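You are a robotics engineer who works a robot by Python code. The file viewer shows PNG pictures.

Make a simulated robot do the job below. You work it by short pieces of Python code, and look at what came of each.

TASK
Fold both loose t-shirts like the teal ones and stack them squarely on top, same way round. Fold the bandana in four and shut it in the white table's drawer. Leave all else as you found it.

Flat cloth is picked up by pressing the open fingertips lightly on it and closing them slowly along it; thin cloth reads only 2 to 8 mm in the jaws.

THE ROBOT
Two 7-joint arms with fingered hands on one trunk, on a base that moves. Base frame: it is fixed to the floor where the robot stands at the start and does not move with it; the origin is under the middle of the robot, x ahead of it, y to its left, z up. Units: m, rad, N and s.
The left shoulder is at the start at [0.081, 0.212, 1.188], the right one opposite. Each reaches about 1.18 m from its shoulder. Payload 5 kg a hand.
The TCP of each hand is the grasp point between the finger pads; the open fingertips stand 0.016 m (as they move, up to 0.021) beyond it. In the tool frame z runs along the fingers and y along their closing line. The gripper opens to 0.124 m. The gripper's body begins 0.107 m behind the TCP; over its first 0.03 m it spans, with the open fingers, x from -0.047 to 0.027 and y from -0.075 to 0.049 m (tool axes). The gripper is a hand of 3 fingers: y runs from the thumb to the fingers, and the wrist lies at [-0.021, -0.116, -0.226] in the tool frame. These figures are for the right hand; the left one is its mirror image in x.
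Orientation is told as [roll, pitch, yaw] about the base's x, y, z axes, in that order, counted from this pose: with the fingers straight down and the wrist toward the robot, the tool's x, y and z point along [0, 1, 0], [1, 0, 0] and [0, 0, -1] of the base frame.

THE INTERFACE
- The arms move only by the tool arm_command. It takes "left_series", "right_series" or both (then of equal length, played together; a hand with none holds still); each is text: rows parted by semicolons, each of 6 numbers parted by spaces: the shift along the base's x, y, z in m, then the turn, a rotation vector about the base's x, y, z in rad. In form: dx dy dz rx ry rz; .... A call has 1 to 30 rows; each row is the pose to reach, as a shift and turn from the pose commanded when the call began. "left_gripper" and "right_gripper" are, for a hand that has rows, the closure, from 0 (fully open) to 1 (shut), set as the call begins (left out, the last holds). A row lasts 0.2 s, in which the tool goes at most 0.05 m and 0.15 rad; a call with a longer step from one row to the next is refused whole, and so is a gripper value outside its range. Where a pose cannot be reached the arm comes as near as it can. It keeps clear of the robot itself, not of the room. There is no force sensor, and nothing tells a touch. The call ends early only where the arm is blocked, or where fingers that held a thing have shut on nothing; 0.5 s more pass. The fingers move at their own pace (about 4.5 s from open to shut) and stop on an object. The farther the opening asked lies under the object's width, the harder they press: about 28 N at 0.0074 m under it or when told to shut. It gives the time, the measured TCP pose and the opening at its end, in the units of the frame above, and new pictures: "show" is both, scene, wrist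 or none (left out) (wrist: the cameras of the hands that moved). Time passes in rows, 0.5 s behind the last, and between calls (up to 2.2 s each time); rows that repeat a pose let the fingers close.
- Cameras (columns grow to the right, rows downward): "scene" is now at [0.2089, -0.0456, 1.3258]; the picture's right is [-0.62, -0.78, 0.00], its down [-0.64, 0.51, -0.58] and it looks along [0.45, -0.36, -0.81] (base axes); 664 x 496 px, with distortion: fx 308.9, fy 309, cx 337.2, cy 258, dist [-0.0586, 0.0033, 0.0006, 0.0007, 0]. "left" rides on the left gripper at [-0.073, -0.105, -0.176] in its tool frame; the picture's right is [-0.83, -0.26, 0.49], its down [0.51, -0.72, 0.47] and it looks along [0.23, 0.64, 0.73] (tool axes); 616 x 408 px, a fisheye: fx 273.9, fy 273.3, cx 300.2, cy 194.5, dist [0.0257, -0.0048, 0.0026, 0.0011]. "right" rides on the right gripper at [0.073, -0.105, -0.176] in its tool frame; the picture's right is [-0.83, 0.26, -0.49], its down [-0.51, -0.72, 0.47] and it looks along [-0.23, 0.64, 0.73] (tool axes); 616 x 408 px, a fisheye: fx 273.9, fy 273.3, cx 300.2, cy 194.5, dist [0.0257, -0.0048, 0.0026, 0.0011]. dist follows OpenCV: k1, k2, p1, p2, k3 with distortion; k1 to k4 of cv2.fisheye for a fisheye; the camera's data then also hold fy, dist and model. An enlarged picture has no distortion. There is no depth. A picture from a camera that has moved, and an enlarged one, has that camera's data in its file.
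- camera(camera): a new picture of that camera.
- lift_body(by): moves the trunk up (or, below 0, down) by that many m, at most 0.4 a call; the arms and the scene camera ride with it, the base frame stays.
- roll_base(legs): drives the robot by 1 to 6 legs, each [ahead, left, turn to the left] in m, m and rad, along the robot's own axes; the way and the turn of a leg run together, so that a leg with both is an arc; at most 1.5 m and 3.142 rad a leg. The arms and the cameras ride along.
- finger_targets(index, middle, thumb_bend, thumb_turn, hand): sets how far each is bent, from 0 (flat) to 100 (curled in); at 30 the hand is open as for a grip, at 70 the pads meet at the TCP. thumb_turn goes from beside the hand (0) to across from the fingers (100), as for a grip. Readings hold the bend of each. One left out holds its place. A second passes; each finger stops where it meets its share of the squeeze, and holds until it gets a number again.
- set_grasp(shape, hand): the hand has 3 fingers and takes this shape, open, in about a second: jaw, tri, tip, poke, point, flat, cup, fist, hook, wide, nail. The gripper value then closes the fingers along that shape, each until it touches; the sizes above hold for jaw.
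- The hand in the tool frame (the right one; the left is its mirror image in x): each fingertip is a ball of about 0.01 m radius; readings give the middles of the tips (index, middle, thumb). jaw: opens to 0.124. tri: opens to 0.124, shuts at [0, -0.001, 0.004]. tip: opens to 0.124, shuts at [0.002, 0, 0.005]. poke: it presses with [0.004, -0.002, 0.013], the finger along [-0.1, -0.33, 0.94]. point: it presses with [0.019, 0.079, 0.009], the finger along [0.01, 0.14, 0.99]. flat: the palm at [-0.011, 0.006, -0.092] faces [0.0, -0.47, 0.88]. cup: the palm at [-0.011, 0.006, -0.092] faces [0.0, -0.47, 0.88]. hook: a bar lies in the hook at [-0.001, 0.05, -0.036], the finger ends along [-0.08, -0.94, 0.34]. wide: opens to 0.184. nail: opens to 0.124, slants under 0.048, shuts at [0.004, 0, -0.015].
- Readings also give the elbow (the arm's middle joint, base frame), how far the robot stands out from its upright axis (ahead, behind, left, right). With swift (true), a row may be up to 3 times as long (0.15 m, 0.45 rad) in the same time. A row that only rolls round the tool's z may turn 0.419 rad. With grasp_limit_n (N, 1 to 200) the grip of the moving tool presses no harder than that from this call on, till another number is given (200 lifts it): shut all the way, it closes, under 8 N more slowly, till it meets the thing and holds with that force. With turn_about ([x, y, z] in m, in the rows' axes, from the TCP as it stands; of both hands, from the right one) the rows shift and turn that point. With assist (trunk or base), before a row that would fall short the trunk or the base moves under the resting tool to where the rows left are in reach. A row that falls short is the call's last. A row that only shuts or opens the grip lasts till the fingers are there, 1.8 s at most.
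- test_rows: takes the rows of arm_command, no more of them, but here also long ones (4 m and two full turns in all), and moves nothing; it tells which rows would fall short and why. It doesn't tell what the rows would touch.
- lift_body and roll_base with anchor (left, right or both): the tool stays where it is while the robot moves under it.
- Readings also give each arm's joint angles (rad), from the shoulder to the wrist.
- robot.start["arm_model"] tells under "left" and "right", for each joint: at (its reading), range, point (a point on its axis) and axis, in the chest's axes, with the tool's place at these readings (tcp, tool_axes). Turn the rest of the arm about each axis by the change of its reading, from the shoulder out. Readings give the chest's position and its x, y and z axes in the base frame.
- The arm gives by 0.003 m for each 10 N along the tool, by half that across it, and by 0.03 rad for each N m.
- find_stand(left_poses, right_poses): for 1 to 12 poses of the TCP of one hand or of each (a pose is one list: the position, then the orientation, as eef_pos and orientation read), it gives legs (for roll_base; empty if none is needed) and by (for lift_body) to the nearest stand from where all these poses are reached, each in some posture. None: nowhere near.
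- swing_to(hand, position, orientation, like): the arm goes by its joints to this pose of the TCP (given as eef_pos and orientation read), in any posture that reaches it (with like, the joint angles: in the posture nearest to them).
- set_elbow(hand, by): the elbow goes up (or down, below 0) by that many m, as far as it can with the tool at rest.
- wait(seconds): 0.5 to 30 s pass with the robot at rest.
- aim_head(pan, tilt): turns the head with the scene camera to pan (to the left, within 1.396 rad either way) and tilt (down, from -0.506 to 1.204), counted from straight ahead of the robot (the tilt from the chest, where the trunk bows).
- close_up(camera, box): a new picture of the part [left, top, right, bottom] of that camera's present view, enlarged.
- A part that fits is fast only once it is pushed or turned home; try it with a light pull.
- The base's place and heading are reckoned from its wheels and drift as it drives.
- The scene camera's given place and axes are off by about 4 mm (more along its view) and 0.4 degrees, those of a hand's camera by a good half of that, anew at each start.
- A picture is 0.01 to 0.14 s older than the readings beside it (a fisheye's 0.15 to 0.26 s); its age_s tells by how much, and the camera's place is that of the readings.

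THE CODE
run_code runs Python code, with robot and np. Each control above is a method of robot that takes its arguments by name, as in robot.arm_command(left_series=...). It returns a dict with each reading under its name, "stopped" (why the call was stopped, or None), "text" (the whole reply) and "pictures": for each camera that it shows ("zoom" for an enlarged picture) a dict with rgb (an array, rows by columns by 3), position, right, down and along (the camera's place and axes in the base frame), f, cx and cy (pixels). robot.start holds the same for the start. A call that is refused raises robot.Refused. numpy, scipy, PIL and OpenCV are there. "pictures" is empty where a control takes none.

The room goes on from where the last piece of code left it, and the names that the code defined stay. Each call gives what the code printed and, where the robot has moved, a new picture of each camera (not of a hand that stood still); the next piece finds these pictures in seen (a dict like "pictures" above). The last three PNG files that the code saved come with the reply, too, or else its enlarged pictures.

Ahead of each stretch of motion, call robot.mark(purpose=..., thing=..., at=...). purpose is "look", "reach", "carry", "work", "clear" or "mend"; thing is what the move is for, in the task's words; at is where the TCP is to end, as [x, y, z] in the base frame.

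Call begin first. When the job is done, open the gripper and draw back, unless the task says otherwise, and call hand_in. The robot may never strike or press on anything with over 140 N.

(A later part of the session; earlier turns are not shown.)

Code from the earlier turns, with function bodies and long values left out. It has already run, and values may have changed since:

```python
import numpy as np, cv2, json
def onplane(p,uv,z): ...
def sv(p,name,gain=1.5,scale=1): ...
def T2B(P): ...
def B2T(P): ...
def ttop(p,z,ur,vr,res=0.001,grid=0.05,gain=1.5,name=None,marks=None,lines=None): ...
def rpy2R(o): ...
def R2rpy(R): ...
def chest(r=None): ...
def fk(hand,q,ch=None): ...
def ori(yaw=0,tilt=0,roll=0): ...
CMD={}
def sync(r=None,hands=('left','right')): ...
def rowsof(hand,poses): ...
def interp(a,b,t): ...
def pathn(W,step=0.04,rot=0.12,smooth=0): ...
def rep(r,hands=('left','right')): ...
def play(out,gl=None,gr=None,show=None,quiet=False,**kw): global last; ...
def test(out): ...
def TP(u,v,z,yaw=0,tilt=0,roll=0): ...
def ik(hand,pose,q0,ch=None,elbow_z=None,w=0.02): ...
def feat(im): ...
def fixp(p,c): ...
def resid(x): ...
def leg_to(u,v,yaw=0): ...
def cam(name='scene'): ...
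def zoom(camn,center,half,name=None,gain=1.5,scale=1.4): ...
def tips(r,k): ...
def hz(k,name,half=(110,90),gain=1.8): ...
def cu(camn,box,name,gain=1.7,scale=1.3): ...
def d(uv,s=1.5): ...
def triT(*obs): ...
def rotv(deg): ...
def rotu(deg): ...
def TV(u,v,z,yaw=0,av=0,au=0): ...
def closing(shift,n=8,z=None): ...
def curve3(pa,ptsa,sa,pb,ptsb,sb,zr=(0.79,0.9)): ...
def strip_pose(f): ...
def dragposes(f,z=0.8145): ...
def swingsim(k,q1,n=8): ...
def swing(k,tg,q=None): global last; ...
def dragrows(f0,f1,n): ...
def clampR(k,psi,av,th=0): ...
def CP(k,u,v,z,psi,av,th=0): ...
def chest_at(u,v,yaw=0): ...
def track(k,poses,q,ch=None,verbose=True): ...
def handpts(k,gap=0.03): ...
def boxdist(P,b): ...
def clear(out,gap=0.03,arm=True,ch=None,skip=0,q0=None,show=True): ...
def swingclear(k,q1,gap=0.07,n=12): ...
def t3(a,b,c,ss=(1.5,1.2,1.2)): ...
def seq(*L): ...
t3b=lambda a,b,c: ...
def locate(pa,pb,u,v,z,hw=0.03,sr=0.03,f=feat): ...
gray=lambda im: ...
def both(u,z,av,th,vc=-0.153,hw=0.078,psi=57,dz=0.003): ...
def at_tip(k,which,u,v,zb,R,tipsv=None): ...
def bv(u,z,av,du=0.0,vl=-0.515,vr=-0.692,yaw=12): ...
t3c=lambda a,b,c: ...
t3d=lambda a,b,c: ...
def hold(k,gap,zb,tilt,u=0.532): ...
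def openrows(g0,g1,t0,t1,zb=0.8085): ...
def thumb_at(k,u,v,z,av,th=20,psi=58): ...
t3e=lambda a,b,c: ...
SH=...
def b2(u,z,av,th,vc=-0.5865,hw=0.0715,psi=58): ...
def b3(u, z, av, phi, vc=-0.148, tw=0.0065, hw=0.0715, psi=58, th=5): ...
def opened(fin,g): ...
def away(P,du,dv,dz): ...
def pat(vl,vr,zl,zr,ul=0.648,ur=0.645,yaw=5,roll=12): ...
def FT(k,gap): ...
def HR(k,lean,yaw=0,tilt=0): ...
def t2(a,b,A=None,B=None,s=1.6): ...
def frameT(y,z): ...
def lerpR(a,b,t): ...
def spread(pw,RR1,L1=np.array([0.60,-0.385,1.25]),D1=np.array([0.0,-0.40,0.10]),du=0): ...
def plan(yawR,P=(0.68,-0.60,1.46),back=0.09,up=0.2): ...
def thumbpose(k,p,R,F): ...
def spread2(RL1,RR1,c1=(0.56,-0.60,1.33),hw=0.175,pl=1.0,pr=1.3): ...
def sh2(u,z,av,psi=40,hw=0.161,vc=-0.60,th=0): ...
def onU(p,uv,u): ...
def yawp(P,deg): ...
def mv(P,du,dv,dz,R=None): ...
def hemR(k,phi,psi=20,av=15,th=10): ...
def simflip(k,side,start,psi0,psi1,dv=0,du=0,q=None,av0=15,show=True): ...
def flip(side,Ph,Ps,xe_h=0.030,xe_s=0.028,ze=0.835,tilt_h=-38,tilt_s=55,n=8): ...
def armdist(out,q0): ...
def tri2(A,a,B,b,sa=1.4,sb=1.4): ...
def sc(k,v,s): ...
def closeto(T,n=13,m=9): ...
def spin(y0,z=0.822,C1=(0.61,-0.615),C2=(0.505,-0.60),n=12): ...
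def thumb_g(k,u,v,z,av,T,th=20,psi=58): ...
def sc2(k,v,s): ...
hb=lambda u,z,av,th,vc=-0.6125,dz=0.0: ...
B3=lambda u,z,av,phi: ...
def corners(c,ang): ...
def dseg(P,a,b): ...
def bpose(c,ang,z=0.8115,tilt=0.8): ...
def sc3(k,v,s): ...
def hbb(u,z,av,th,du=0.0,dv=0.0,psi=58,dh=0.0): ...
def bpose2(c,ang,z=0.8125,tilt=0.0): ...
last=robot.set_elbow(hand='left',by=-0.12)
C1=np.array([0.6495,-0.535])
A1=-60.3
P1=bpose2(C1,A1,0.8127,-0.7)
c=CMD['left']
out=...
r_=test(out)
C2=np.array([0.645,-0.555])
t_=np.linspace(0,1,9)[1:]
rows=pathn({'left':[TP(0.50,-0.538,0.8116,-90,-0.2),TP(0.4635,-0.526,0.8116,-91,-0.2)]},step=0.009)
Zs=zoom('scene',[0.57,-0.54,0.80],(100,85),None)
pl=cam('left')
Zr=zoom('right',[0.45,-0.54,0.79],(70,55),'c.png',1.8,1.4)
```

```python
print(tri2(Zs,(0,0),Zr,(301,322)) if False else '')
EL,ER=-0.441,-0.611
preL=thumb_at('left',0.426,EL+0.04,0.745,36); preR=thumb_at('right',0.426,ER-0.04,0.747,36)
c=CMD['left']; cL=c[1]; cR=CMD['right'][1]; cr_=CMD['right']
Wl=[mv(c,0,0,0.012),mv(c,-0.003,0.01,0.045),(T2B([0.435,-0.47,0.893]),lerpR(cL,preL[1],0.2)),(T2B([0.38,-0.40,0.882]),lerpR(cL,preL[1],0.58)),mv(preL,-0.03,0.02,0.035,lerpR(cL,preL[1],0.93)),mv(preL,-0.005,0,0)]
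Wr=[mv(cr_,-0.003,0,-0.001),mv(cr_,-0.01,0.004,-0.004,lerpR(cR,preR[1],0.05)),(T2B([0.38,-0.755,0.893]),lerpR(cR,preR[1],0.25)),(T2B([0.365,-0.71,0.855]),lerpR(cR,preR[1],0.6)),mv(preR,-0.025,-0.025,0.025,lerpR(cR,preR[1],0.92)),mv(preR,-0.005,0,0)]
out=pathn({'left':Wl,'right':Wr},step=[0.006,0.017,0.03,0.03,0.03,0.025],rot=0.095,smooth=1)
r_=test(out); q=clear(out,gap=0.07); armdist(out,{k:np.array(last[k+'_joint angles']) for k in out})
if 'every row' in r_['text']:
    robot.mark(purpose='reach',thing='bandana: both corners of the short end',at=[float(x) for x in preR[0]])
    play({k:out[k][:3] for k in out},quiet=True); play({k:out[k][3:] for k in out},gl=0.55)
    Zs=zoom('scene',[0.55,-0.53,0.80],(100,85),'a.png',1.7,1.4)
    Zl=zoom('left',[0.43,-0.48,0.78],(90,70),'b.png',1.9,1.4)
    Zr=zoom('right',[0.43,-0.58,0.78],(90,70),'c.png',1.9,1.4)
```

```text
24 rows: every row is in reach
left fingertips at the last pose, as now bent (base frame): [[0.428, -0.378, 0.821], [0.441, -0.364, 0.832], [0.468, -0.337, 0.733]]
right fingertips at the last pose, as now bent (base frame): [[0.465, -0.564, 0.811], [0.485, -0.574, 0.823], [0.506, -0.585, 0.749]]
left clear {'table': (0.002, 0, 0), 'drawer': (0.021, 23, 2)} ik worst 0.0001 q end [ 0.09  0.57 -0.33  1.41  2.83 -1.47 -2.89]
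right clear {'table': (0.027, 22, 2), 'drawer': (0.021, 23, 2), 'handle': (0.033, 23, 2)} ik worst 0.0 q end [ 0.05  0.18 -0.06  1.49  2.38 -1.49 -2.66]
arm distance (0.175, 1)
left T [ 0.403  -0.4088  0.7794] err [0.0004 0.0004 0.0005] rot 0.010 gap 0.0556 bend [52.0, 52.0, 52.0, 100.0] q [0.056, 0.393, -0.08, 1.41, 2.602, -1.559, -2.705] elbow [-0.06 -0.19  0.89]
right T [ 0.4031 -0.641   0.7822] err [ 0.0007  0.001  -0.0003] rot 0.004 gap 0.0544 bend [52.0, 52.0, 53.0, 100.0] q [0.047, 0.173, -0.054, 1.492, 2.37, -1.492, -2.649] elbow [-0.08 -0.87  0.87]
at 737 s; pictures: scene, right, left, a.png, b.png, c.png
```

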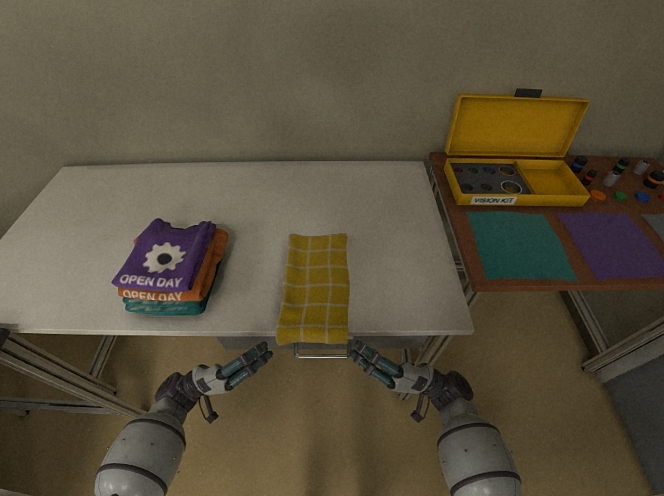

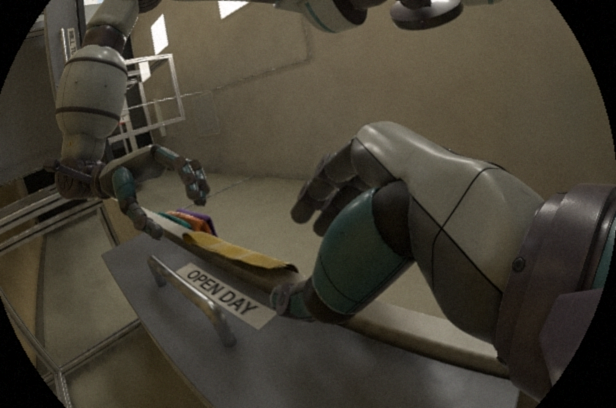

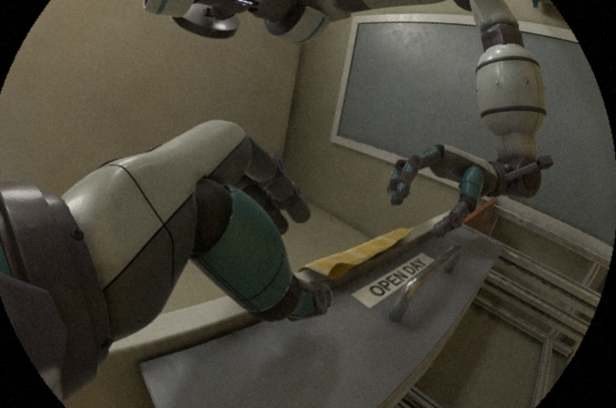

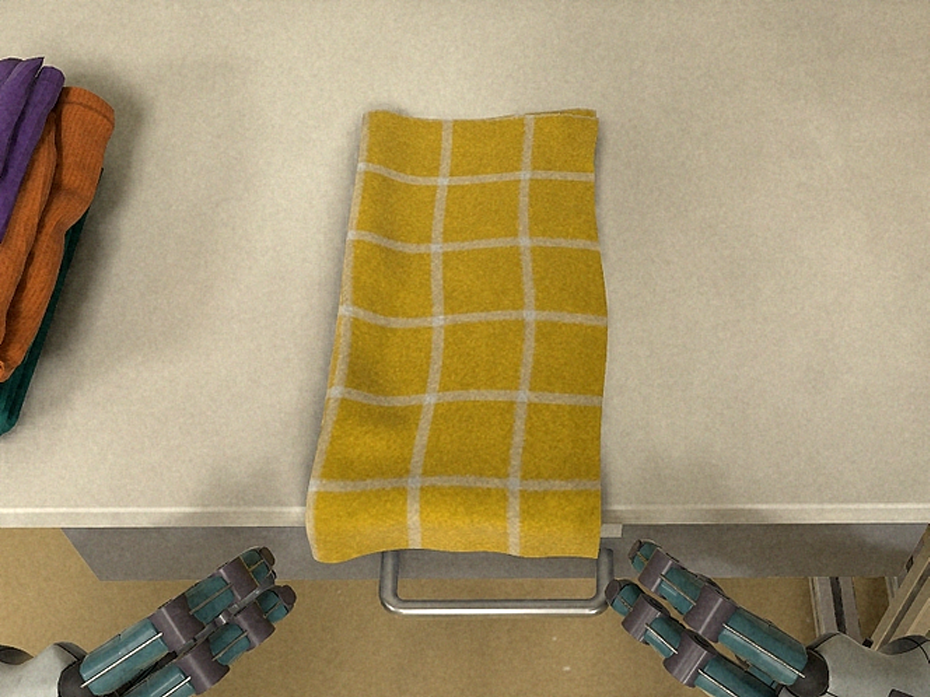

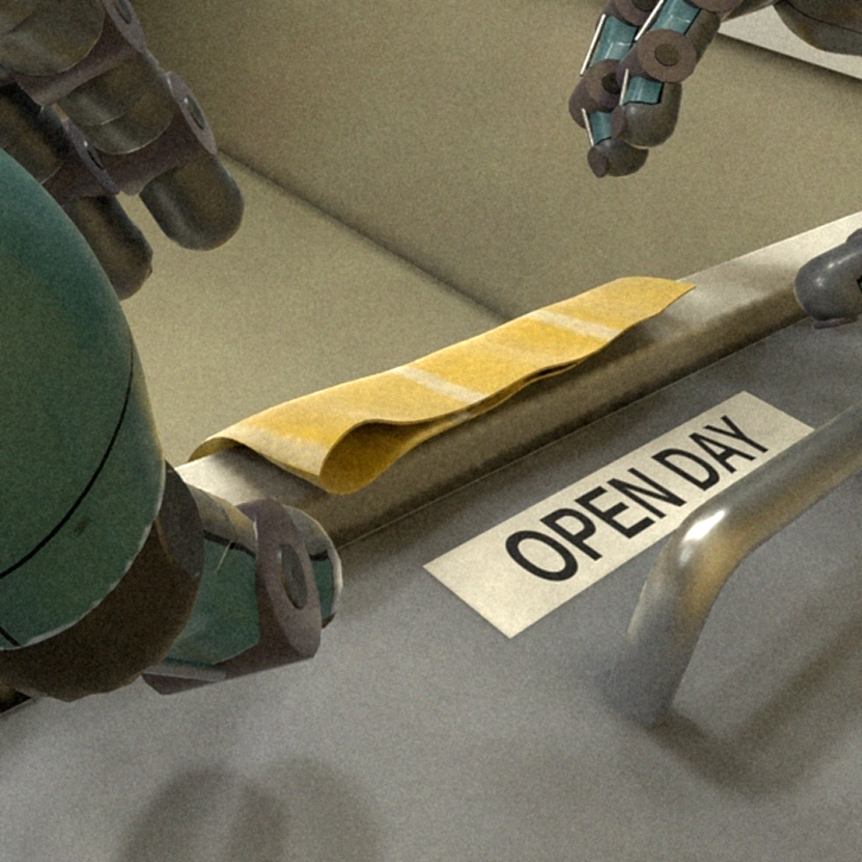

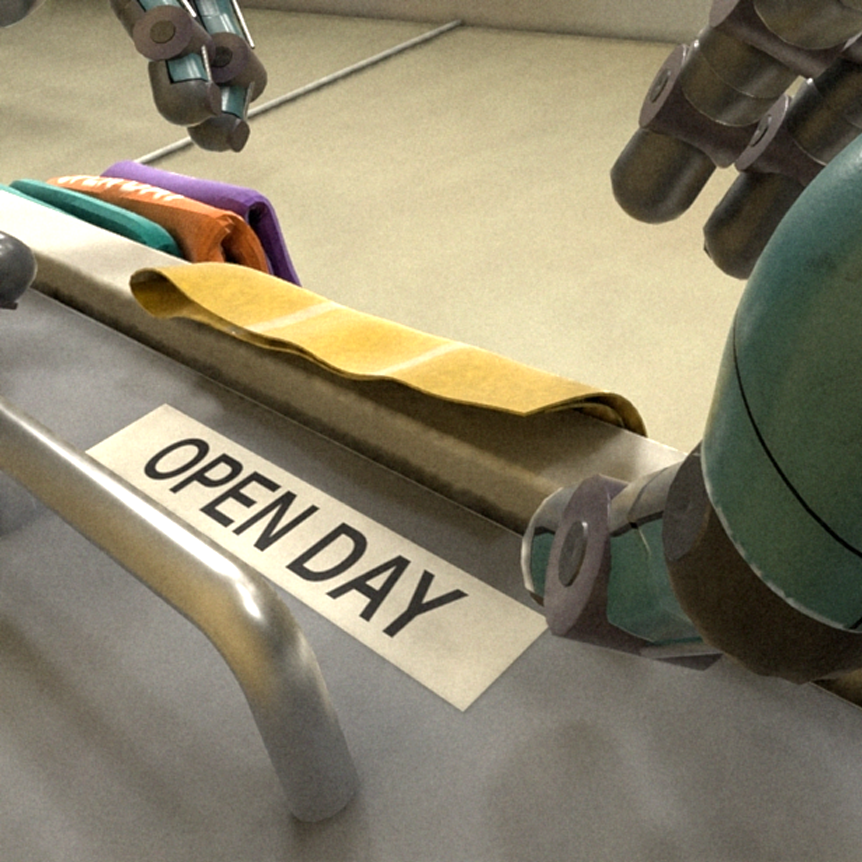

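```python
print('L low',tri2(Zl,(335,493),Zr,(155,316)),'L side',tri2(Zl,(320,470),Zr,(131,283)),'R',tri2(Zl,(693,287),Zr,(527,414)))
TT={k:np.array(last[k+'_fingertips']) for k in ('left','right')}
vl,vr=-0.466,-0.586
out=pathn({'left':sc3('left',vl,1),'right':sc3('right',vr,-1)},step=[0.018,0.014,0.008,0.008,0.008],rot=0.09)
r_=test(out); clear(out,gap=0.056); armdist(out,{k:np.array(last[k+'_joint angles']) for k in out})
if 'every row' in r_['text']:
    play(out)
    print(tips(last,'left'),tips(last,'right'))
    Zs=zoom('scene',[0.45,-0.526,0.80],(65,45),'a.png',1.7,1.4)
    Zl=zoom('left',[0.43,-0.48,0.79],(90,70),'b.png',1.9,1.4)
    Zr=zoom('right',[0.43,-0.575,0.79],(90,70),'c.png',1.9,1.4)
```

```text
L low (array([ 0.4374, -0.4472,  0.7669]), array([0.0008, 0.0008])) L side (array([ 0.4279, -0.4391,  0.7664]), array([0.0011, 0.0011])) R (array([ 0.4235, -0.608 ,  0.7728]), array([0.001, 0.001]))
12 rows: every row is in reach
left fingertips at the last pose, as now bent (base frame): [[0.469, -0.432, 0.855], [0.486, -0.417, 0.862], [0.479, -0.404, 0.785]]
right fingertips at the last pose, as now bent (base frame): [[0.479, -0.497, 0.855], [0.501, -0.507, 0.861], [0.499, -0.522, 0.785]]
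left clear {'table': (0.004, 9, 2), 'drawer': (0.008, 5, 2), 'handle': (0.029, 5, 2)} ik worst 0.0 q end [-0.02  0.41 -0.13  1.68  2.57 -1.16 -2.42]
right clear {'table': (0.004, 9, 2), 'drawer': (0.008, 5, 2), 'handle': (0.017, 5, 7)} ik worst 0.0 q end [-0.01  0.15 -0.13  1.71  2.28 -1.14 -2.32]
arm distance (0.052, 5)
left T [ 0.4182 -0.4747  0.8221] err [ 0.0005 -0.0009  0.0005] rot 0.012 gap 0.0556 bend [52.0, 52.0, 52.0, 100.0] q [-0.03, 0.243, 0.024, 1.681, 2.382, -1.267, -2.264] elbow [-0.11 -0.25  0.88]
right T [ 0.4186 -0.5775  0.8225] err [0.0005 0.0006 0.0002] rot 0.003 gap 0.0544 bend [52.0, 52.0, 53.0, 100.0] q [-0.005, 0.183, -0.164, 1.717, 2.316, -1.108, -2.342] elbow [-0.1  -0.87  0.87]
[[ 0.4104 -0.4933  0.8548]
 [ 0.4296 -0.4821  0.8618]
 [ 0.4252 -0.4674  0.7844]] [[ 0.4099 -0.5575  0.8549]
 [ 0.4301 -0.5709  0.8613]
 [ 0.4256 -0.5856  0.7842]]
at 740 s; pictures: scene, right, left, a.png, b.png, c.png
```

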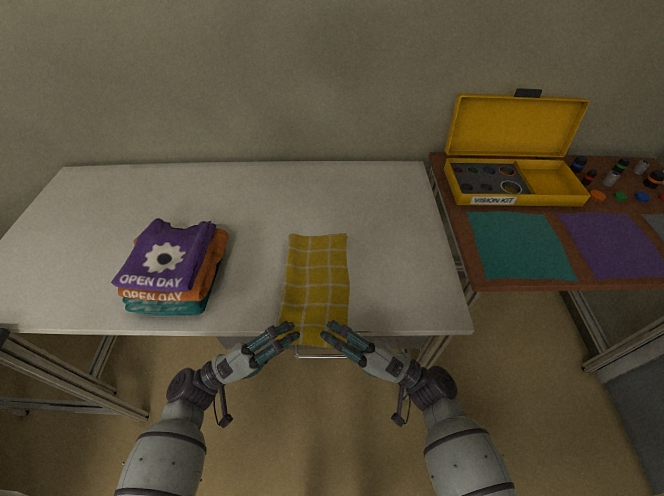

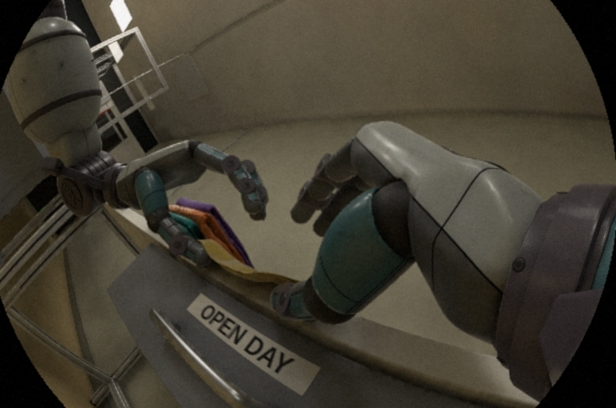

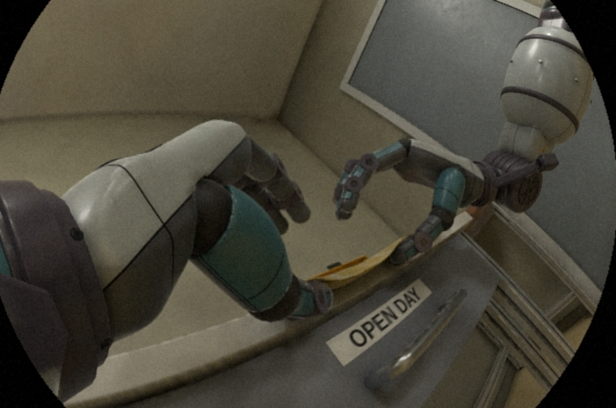

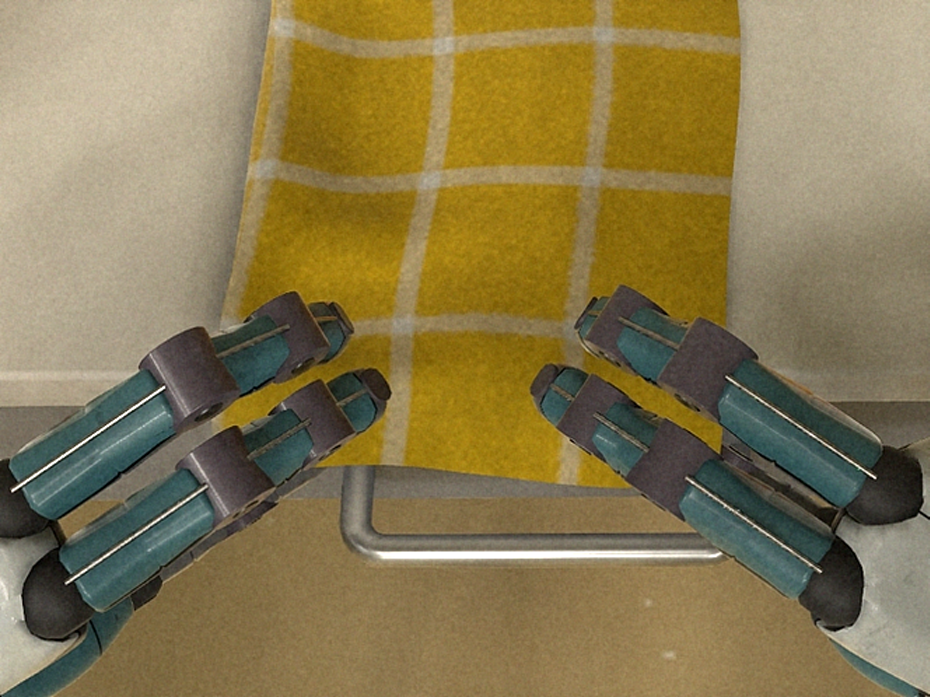

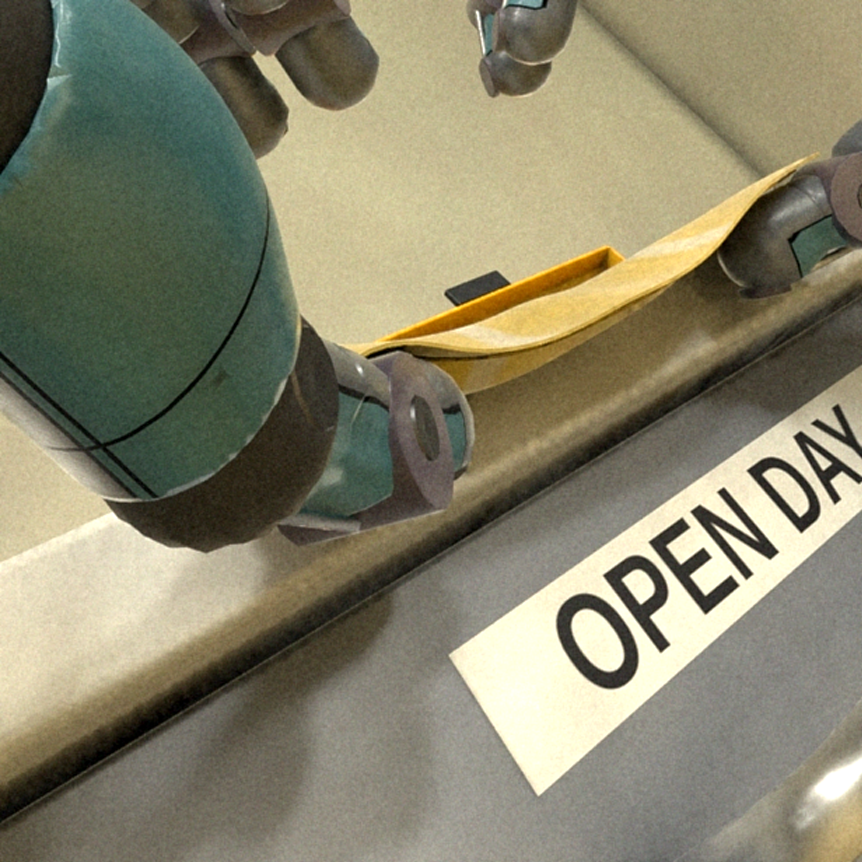

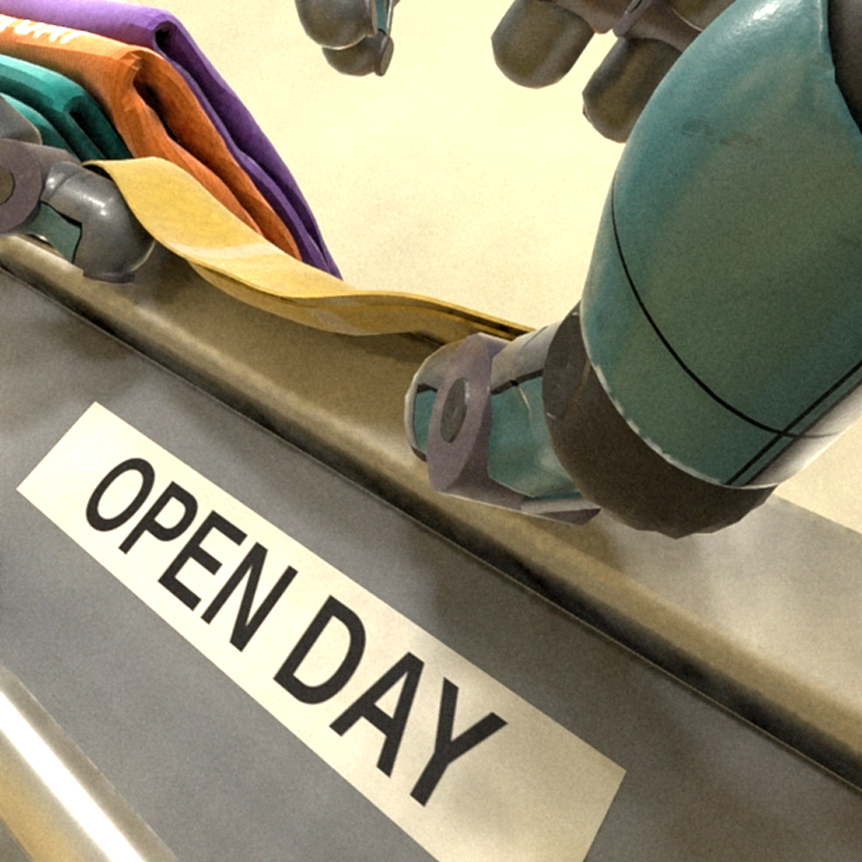

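```python
PL_=at_tip('left','t',0.4255,vl,0.782,clampR('left',58,12,18),SH['left']); PR_=at_tip('right','t',0.425,vr,0.782,clampR('right',58,12,18),SH['right'])
out=closeto({'left':PL_,'right':PR_})
robot.mark(purpose='work',thing='bandana: clamp both corners of the short end',at=[float(x) for x in PR_[0]])
play(out,gl=1.0,gr=1.0)
print(tips(last,'left'),tips(last,'right'))
Zs=zoom('scene',[0.57,-0.53,0.80],(95,85),None)
ttop(Zs,0.802,(0.37,0.80),(-0.70,-0.36),res=0.0005,name='t.png',gain=1.7)
Zl=zoom('left',[0.43,-0.48,0.80],(90,70),'b.png',1.9,1.4)
Zr=zoom('right',[0.43,-0.575,0.80],(90,70),'c.png',1.9,1.4)
hw_=(B2T(PL_[0])[1]-B2T(PR_[0])[1])/2; vc_=(B2T(PL_[0])[1]+B2T(PR_[0])[1])/2; print(hw_,vc_)
```

```text
left T [ 0.423  -0.4655  0.8044] err [0.0002 0.0002 0.0006] rot 0.002 gap 0.0 bend [70.0, 71.0, 70.0, 100.0] q [-0.021, 0.248, 0.026, 1.635, 2.393, -1.257, -2.211] elbow [-0.1  -0.25  0.88]
right T [ 0.4229 -0.5859  0.8052] err [0.0005 0.0006 0.0014] rot 0.002 gap 0.0 bend [70.0, 71.0, 70.0, 100.0] q [0.003, 0.183, -0.155, 1.669, 2.335, -1.112, -2.285] elbow [-0.1  -0.87  0.87]
[[ 0.4174 -0.4759  0.8059]
 [ 0.4372 -0.4646  0.8098]
 [ 0.4246 -0.4669  0.7946]] [[ 0.4168 -0.572   0.8085]
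 [ 0.4414 -0.5897  0.81  ]
 [ 0.4263 -0.5859  0.7968]]
0.06034349266056882 -0.5259999999999999
at 743 s; pictures: scene, right, left, t.png, b.png, c.png
```

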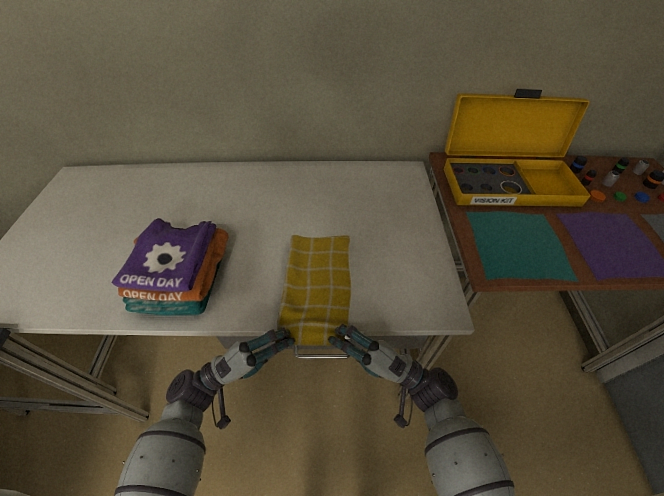

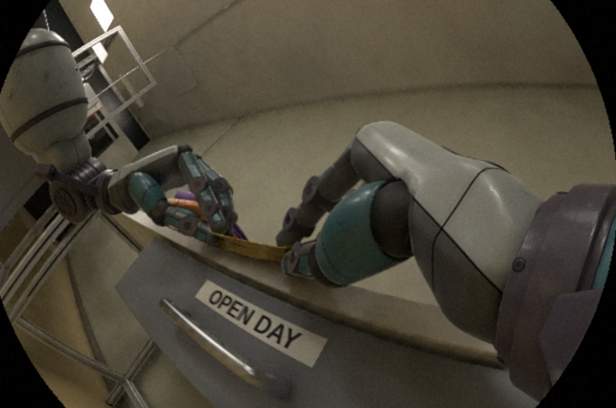

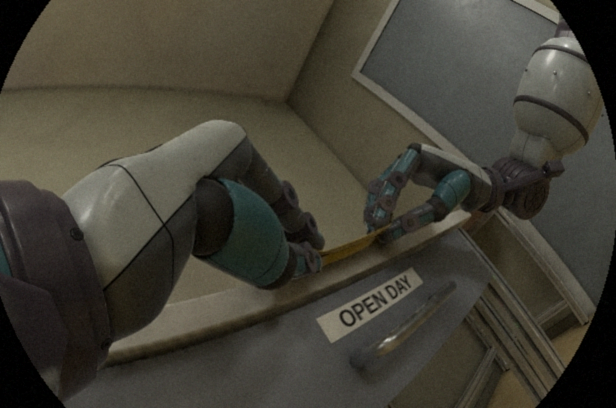

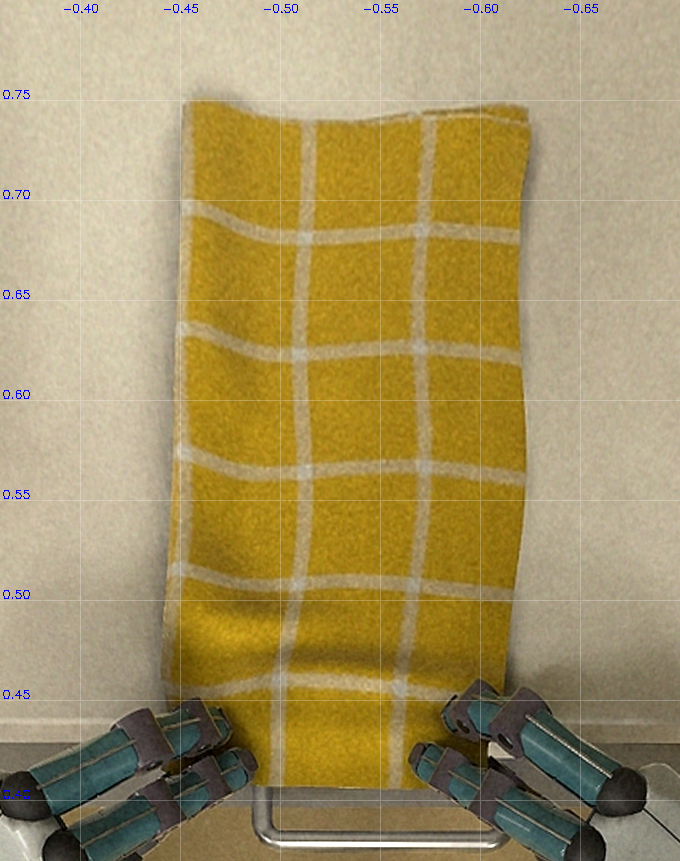

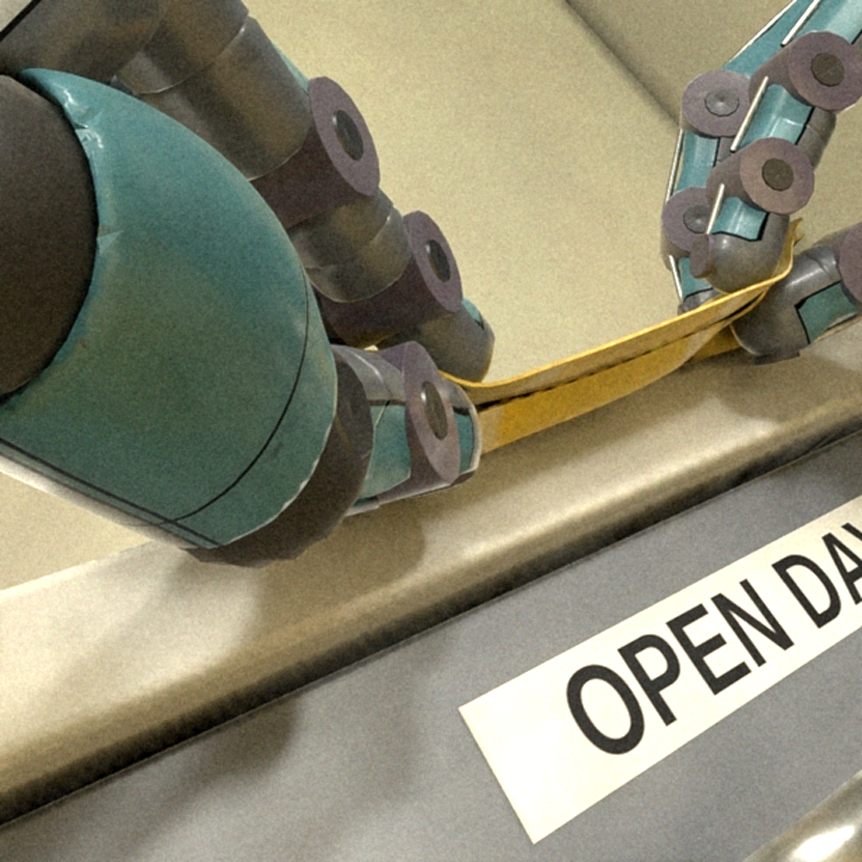

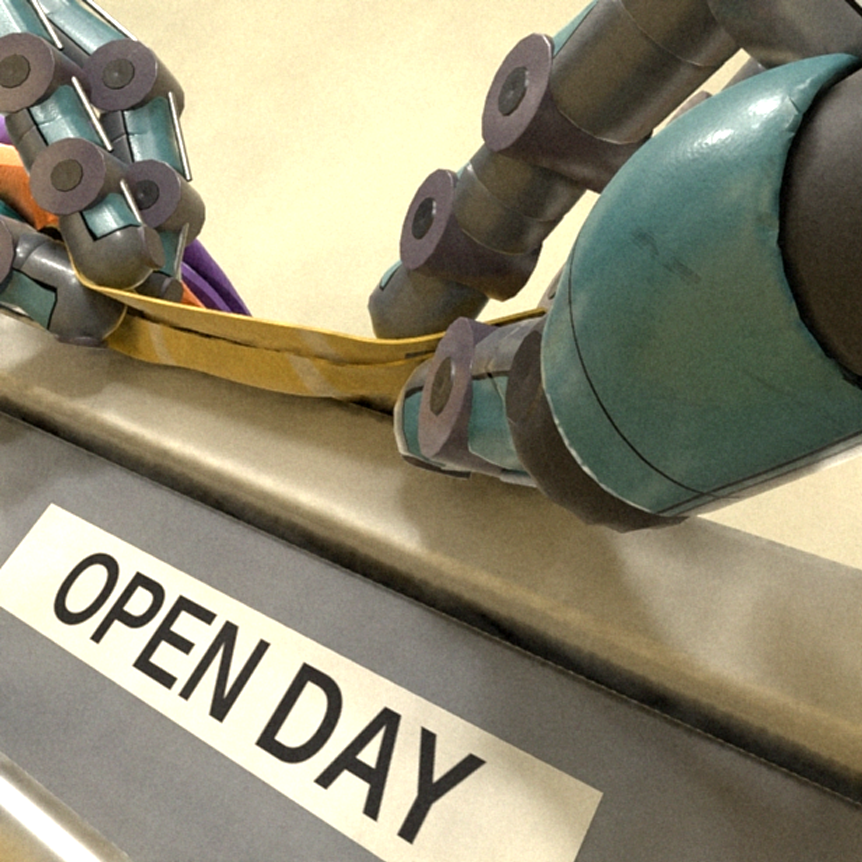

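```python
thE=-10
A=[(0.428,0.825,-2,16,0,0),(0.450,0.858,-30,12,0,-0.001),(0.490,0.899,-58,7,0,-0.003),(0.542,0.930,-80,2,0,-0.006),(0.595,0.934,-100,thE*0.25,0,-0.009),(0.648,0.910,-118,thE*0.6,0,-0.012),(0.688,0.872,-131,thE*0.9,0,-0.014)]
out=pathn(seq(*[hbb(*a) for a in A]),step=[0.009,0.014,0.018,0.02,0.02,0.02,0.016],rot=0.10,smooth=1)
r_=test(out); clear(out,gap=0.0)
if 'every row' in r_['text']:
    robot.mark(purpose='work',thing='bandana: second fold, near end onto far end',at=[float(x) for x in hbb(0.716,0.832,-142,thE,0,-0.015)['right'][0]])
    play(out)
    Zs=zoom('scene',[0.65,-0.54,0.82],(70,55),'a.png',1.7,1.4)
    Zl=zoom('left',[0.68,-0.50,0.82],(140,115),'b.png',1.8,1.4)
    Zr=zoom('right',[0.68,-0.58,0.82],(140,115),'c.png',1.8,1.4)
```

```text
28 rows: every row is in reach
left fingertips at the last pose, as now bent (base frame): [[0.75, -0.38, 0.874], [0.735, -0.371, 0.859], [0.734, -0.379, 0.877]]
right fingertips at the last pose, as now bent (base frame): [[0.77, -0.48, 0.871], [0.753, -0.497, 0.856], [0.752, -0.489, 0.874]]
left clear {'table': (0.005, 0, 2), 'drawer': (0.025, 0, 2), 'teal': (0.044, 13, 12), 'purple': (0.044, 14, 12)} ik worst 0.0 q end [ 1.97  0.69 -2.43  1.58  2.83 -0.2   0.47]
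right clear {'table': (0.005, 0, 2), 'drawer': (0.026, 0, 2)} ik worst 0.0 q end [ 1.98  0.52 -2.44  1.58  2.83 -0.11  0.59]
left T [ 0.6882 -0.4802  0.8729] err [ 0.0003 -0.0005  0.0009] rot 0.007 gap 0.0 bend [70.0, 71.0, 70.0, 100.0] q [1.953, 0.707, -2.389, 1.59, 2.669, -0.197, 0.614] elbow [ 0.39 -0.08  1.34]
right T [ 0.689  -0.5999  0.8729] err [0.0009 0.0006 0.0009] rot 0.005 gap 0.0 bend [68.0, 71.0, 70.0, 100.0] q [1.963, 0.534, -2.414, 1.58, 2.709, -0.119, 0.696] elbow [ 0.42 -1.02  1.35]
at 750 s; pictures: scene, right, left, a.png, b.png, c.png
```

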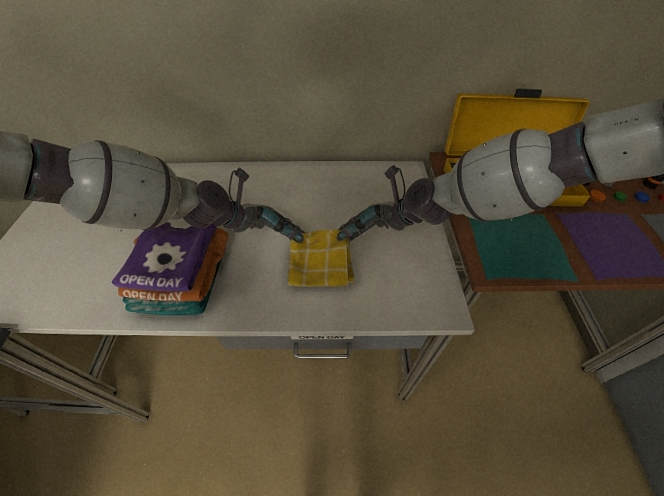

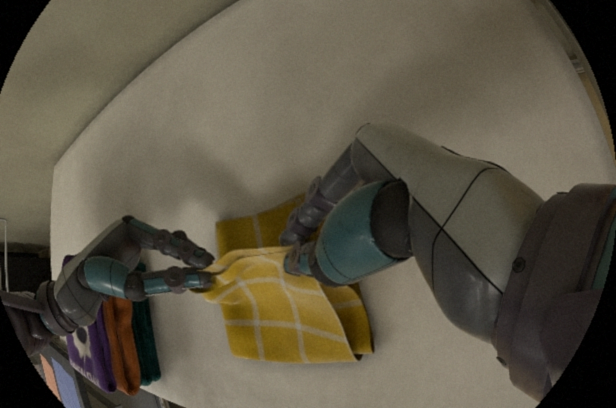

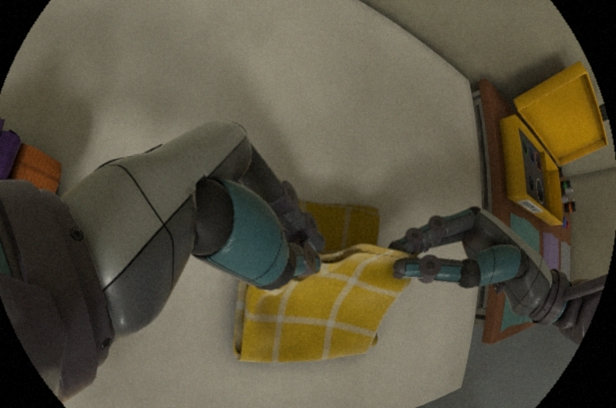

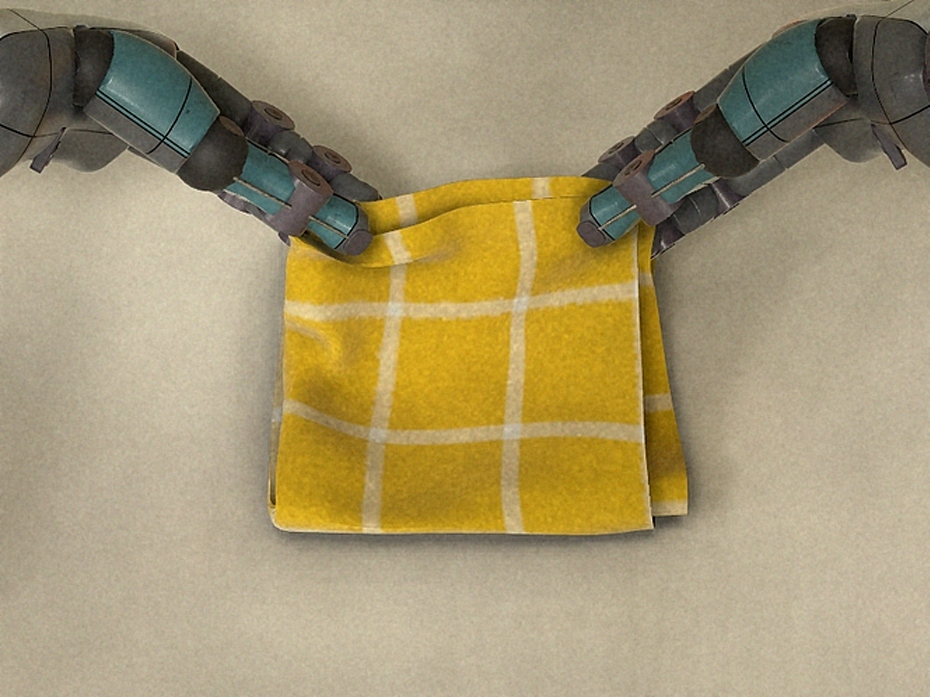

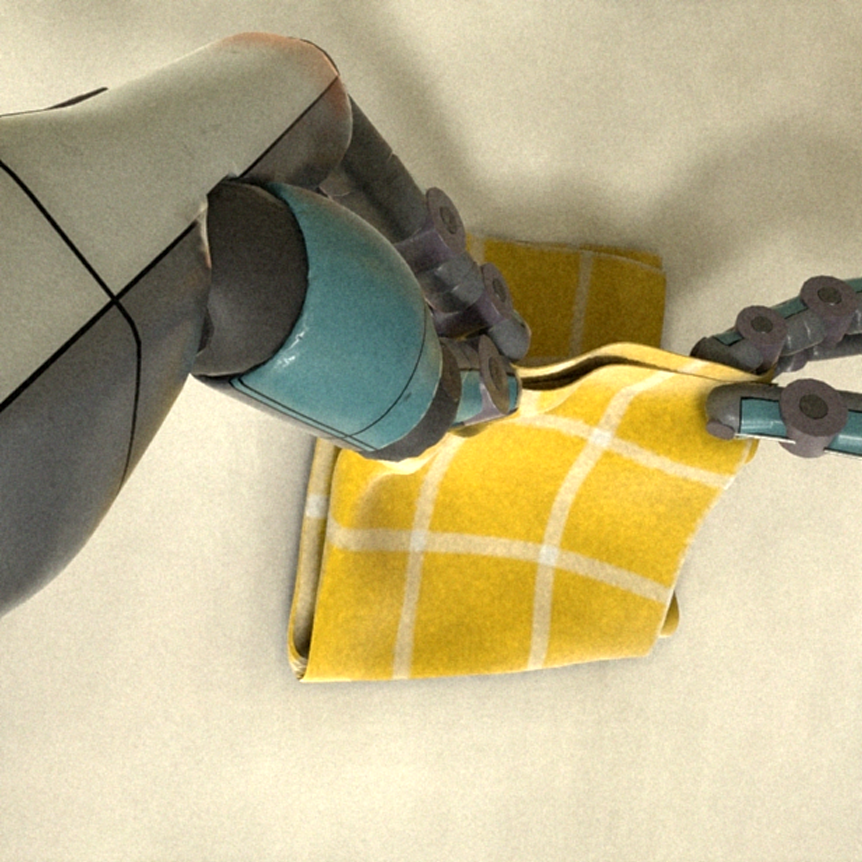

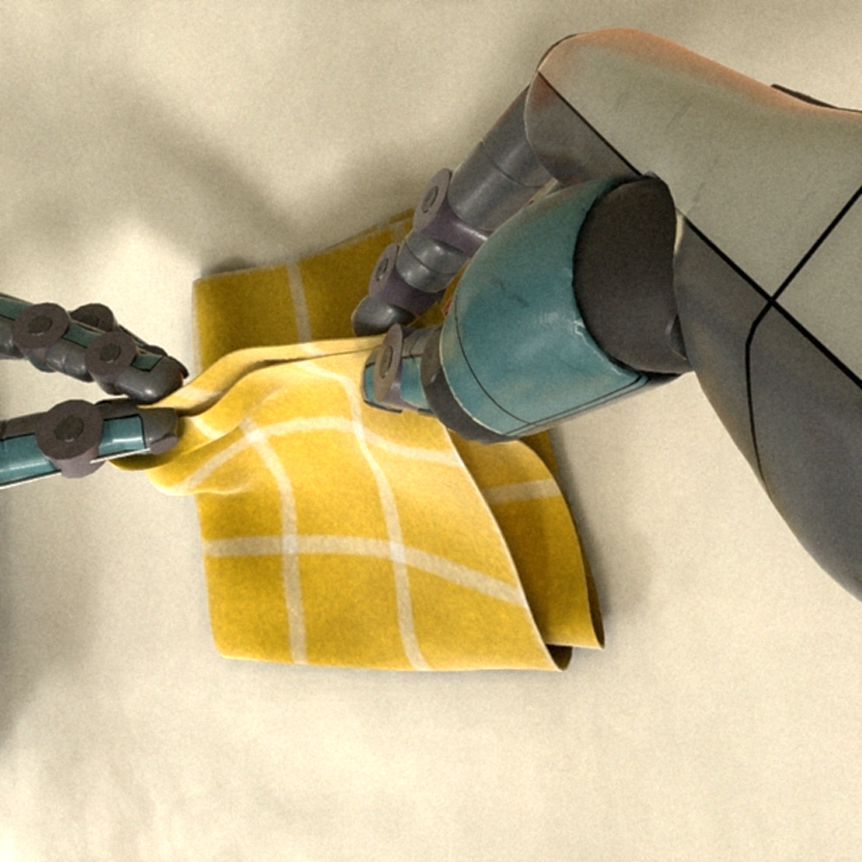

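```python
print('fold L',tri2(Zs,(280,530),Zl,(303,681)),tri2(Zs,(280,530),Zr,(222,657)),'fold R outer',tri2(Zs,(652,528),Zr,(562,670)),'inner',tri2(Zs,(687,514),Zr,(602,648)))
print('far edge left cam',[B2T(onplane(Zl,d(uv,1.4),0.802))[0].round(4) for uv in [(475,236),(585,251),(662,258),(664,270)]])
print('far edge right cam',[B2T(onplane(Zr,d(uv,1.4),0.802))[0].round(4) for uv in [(292,262),(400,218)]],tri2(Zl,(475,236),Zr,(292,262)))
print('inner edge',tri2(Zs,(541,178),Zr,(310,343)),tri2(Zs,(405,194),Zl,(545,367)),'outer edge',tri2(Zs,(524,200),Zr,(297,362)))
print('stripe1',tri2(Zs,(521,302),Zr,(355,425)),tri2(Zs,(521,302),Zl,(601,438)),'stripe2',tri2(Zs,(513,432),Zr,(398,551)),tri2(Zs,(378,436),Zl,(420,543)))
```

```text
fold L (array([ 0.5667, -0.4649,  0.8086]), array([0.0019, 0.0019])) (array([ 0.5668, -0.4604,  0.8122]), array([0.0041, 0.0041])) fold R outer (array([ 0.5681, -0.6148,  0.8065]), array([0.0022, 0.0022])) inner (array([ 0.5756, -0.6301,  0.805 ]), array([0.0017, 0.0017]))
far edge left cam [array([ 0.744, -0.512,  0.802]), array([ 0.7501, -0.5731,  0.802 ]), array([ 0.7569, -0.6224,  0.802 ]), array([ 0.7508, -0.6244,  0.802 ])]
far edge right cam [array([ 0.742, -0.511,  0.802]), array([ 0.7502, -0.5729,  0.802 ])] (array([ 0.7428, -0.5115,  0.8029]), array([0.001, 0.001]))
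inner edge (array([ 0.6969, -0.5706,  0.8808]), array([0.0009, 0.0009])) (array([ 0.6895, -0.512 ,  0.876 ]), array([0.0021, 0.0021])) outer edge (array([ 0.6907, -0.5623,  0.8754]), array([0.0024, 0.0024]))
stripe1 (array([ 0.6644, -0.5602,  0.8389]), array([0.0025, 0.0025])) (array([ 0.6639, -0.5632,  0.8389]), array([0.0016, 0.0016])) stripe2 (array([ 0.6119, -0.5573,  0.8146]), array([0.0017, 0.0017])) (array([ 0.6141, -0.5024,  0.8093]), array([0.0018, 0.0018]))
at 750 s; pictures: none, as the robot has not moved
```

```python
A=[(0.712,0.851,-138,thE,-0.001,-0.015),(0.7255,0.836,-143,thE,-0.001,-0.015)]
out=pathn(seq(*[hbb(*a) for a in A]),step=[0.012,0.008],rot=0.08)
r_=test(out); clear(out,gap=0.0)
if 'every row' in r_['text']:
    play(out)
    Zs=zoom('scene',[0.65,-0.54,0.82],(70,55),'a.png',1.7,1.4)
    Zl=zoom('left',[0.70,-0.50,0.81],(140,115),'b.png',1.8,1.4)
    Zr=zoom('right',[0.70,-0.58,0.81],(140,115),'c.png',1.8,1.4)
```

```text
6 rows: every row is in reach
left fingertips at the last pose, as now bent (base frame): [[0.787, -0.375, 0.837], [0.769, -0.367, 0.825], [0.771, -0.374, 0.842]]
right fingertips at the last pose, as now bent (base frame): [[0.808, -0.475, 0.832], [0.789, -0.492, 0.823], [0.792, -0.482, 0.839]]
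left clear {'table': (0.008, 5, 1), 'drawer': (0.03, 5, 1), 'teal': (0.042, 5, 12), 'purple': (0.044, 5, 13)} ik worst 0.0 q end [ 1.86  0.59 -2.35  1.32  2.76 -0.48  0.66]
right clear {'table': (0.008, 5, 1), 'drawer': (0.03, 5, 1)} ik worst 0.0 q end [ 1.87  0.44 -2.37  1.31  2.79 -0.41  0.74]
left T [ 0.7245 -0.4805  0.8364] err [-0.      0.0002  0.0004] rot 0.009 gap 0.0 bend [70.0, 71.0, 70.0, 100.0] q [1.81, 0.637, -2.236, 1.332, 2.56, -0.492, 0.796] elbow [ 0.41 -0.11  1.29]
right T [ 0.7281 -0.6011  0.8363] err [0.0015 0.0005 0.0003] rot 0.004 gap 0.0 bend [68.0, 71.0, 70.0, 100.0] q [1.81, 0.49, -2.241, 1.307, 2.539, -0.447, 0.904] elbow [ 0.43 -1.    1.29]
at 752 s; pictures: scene, right, left, a.png, b.png, c.png
```

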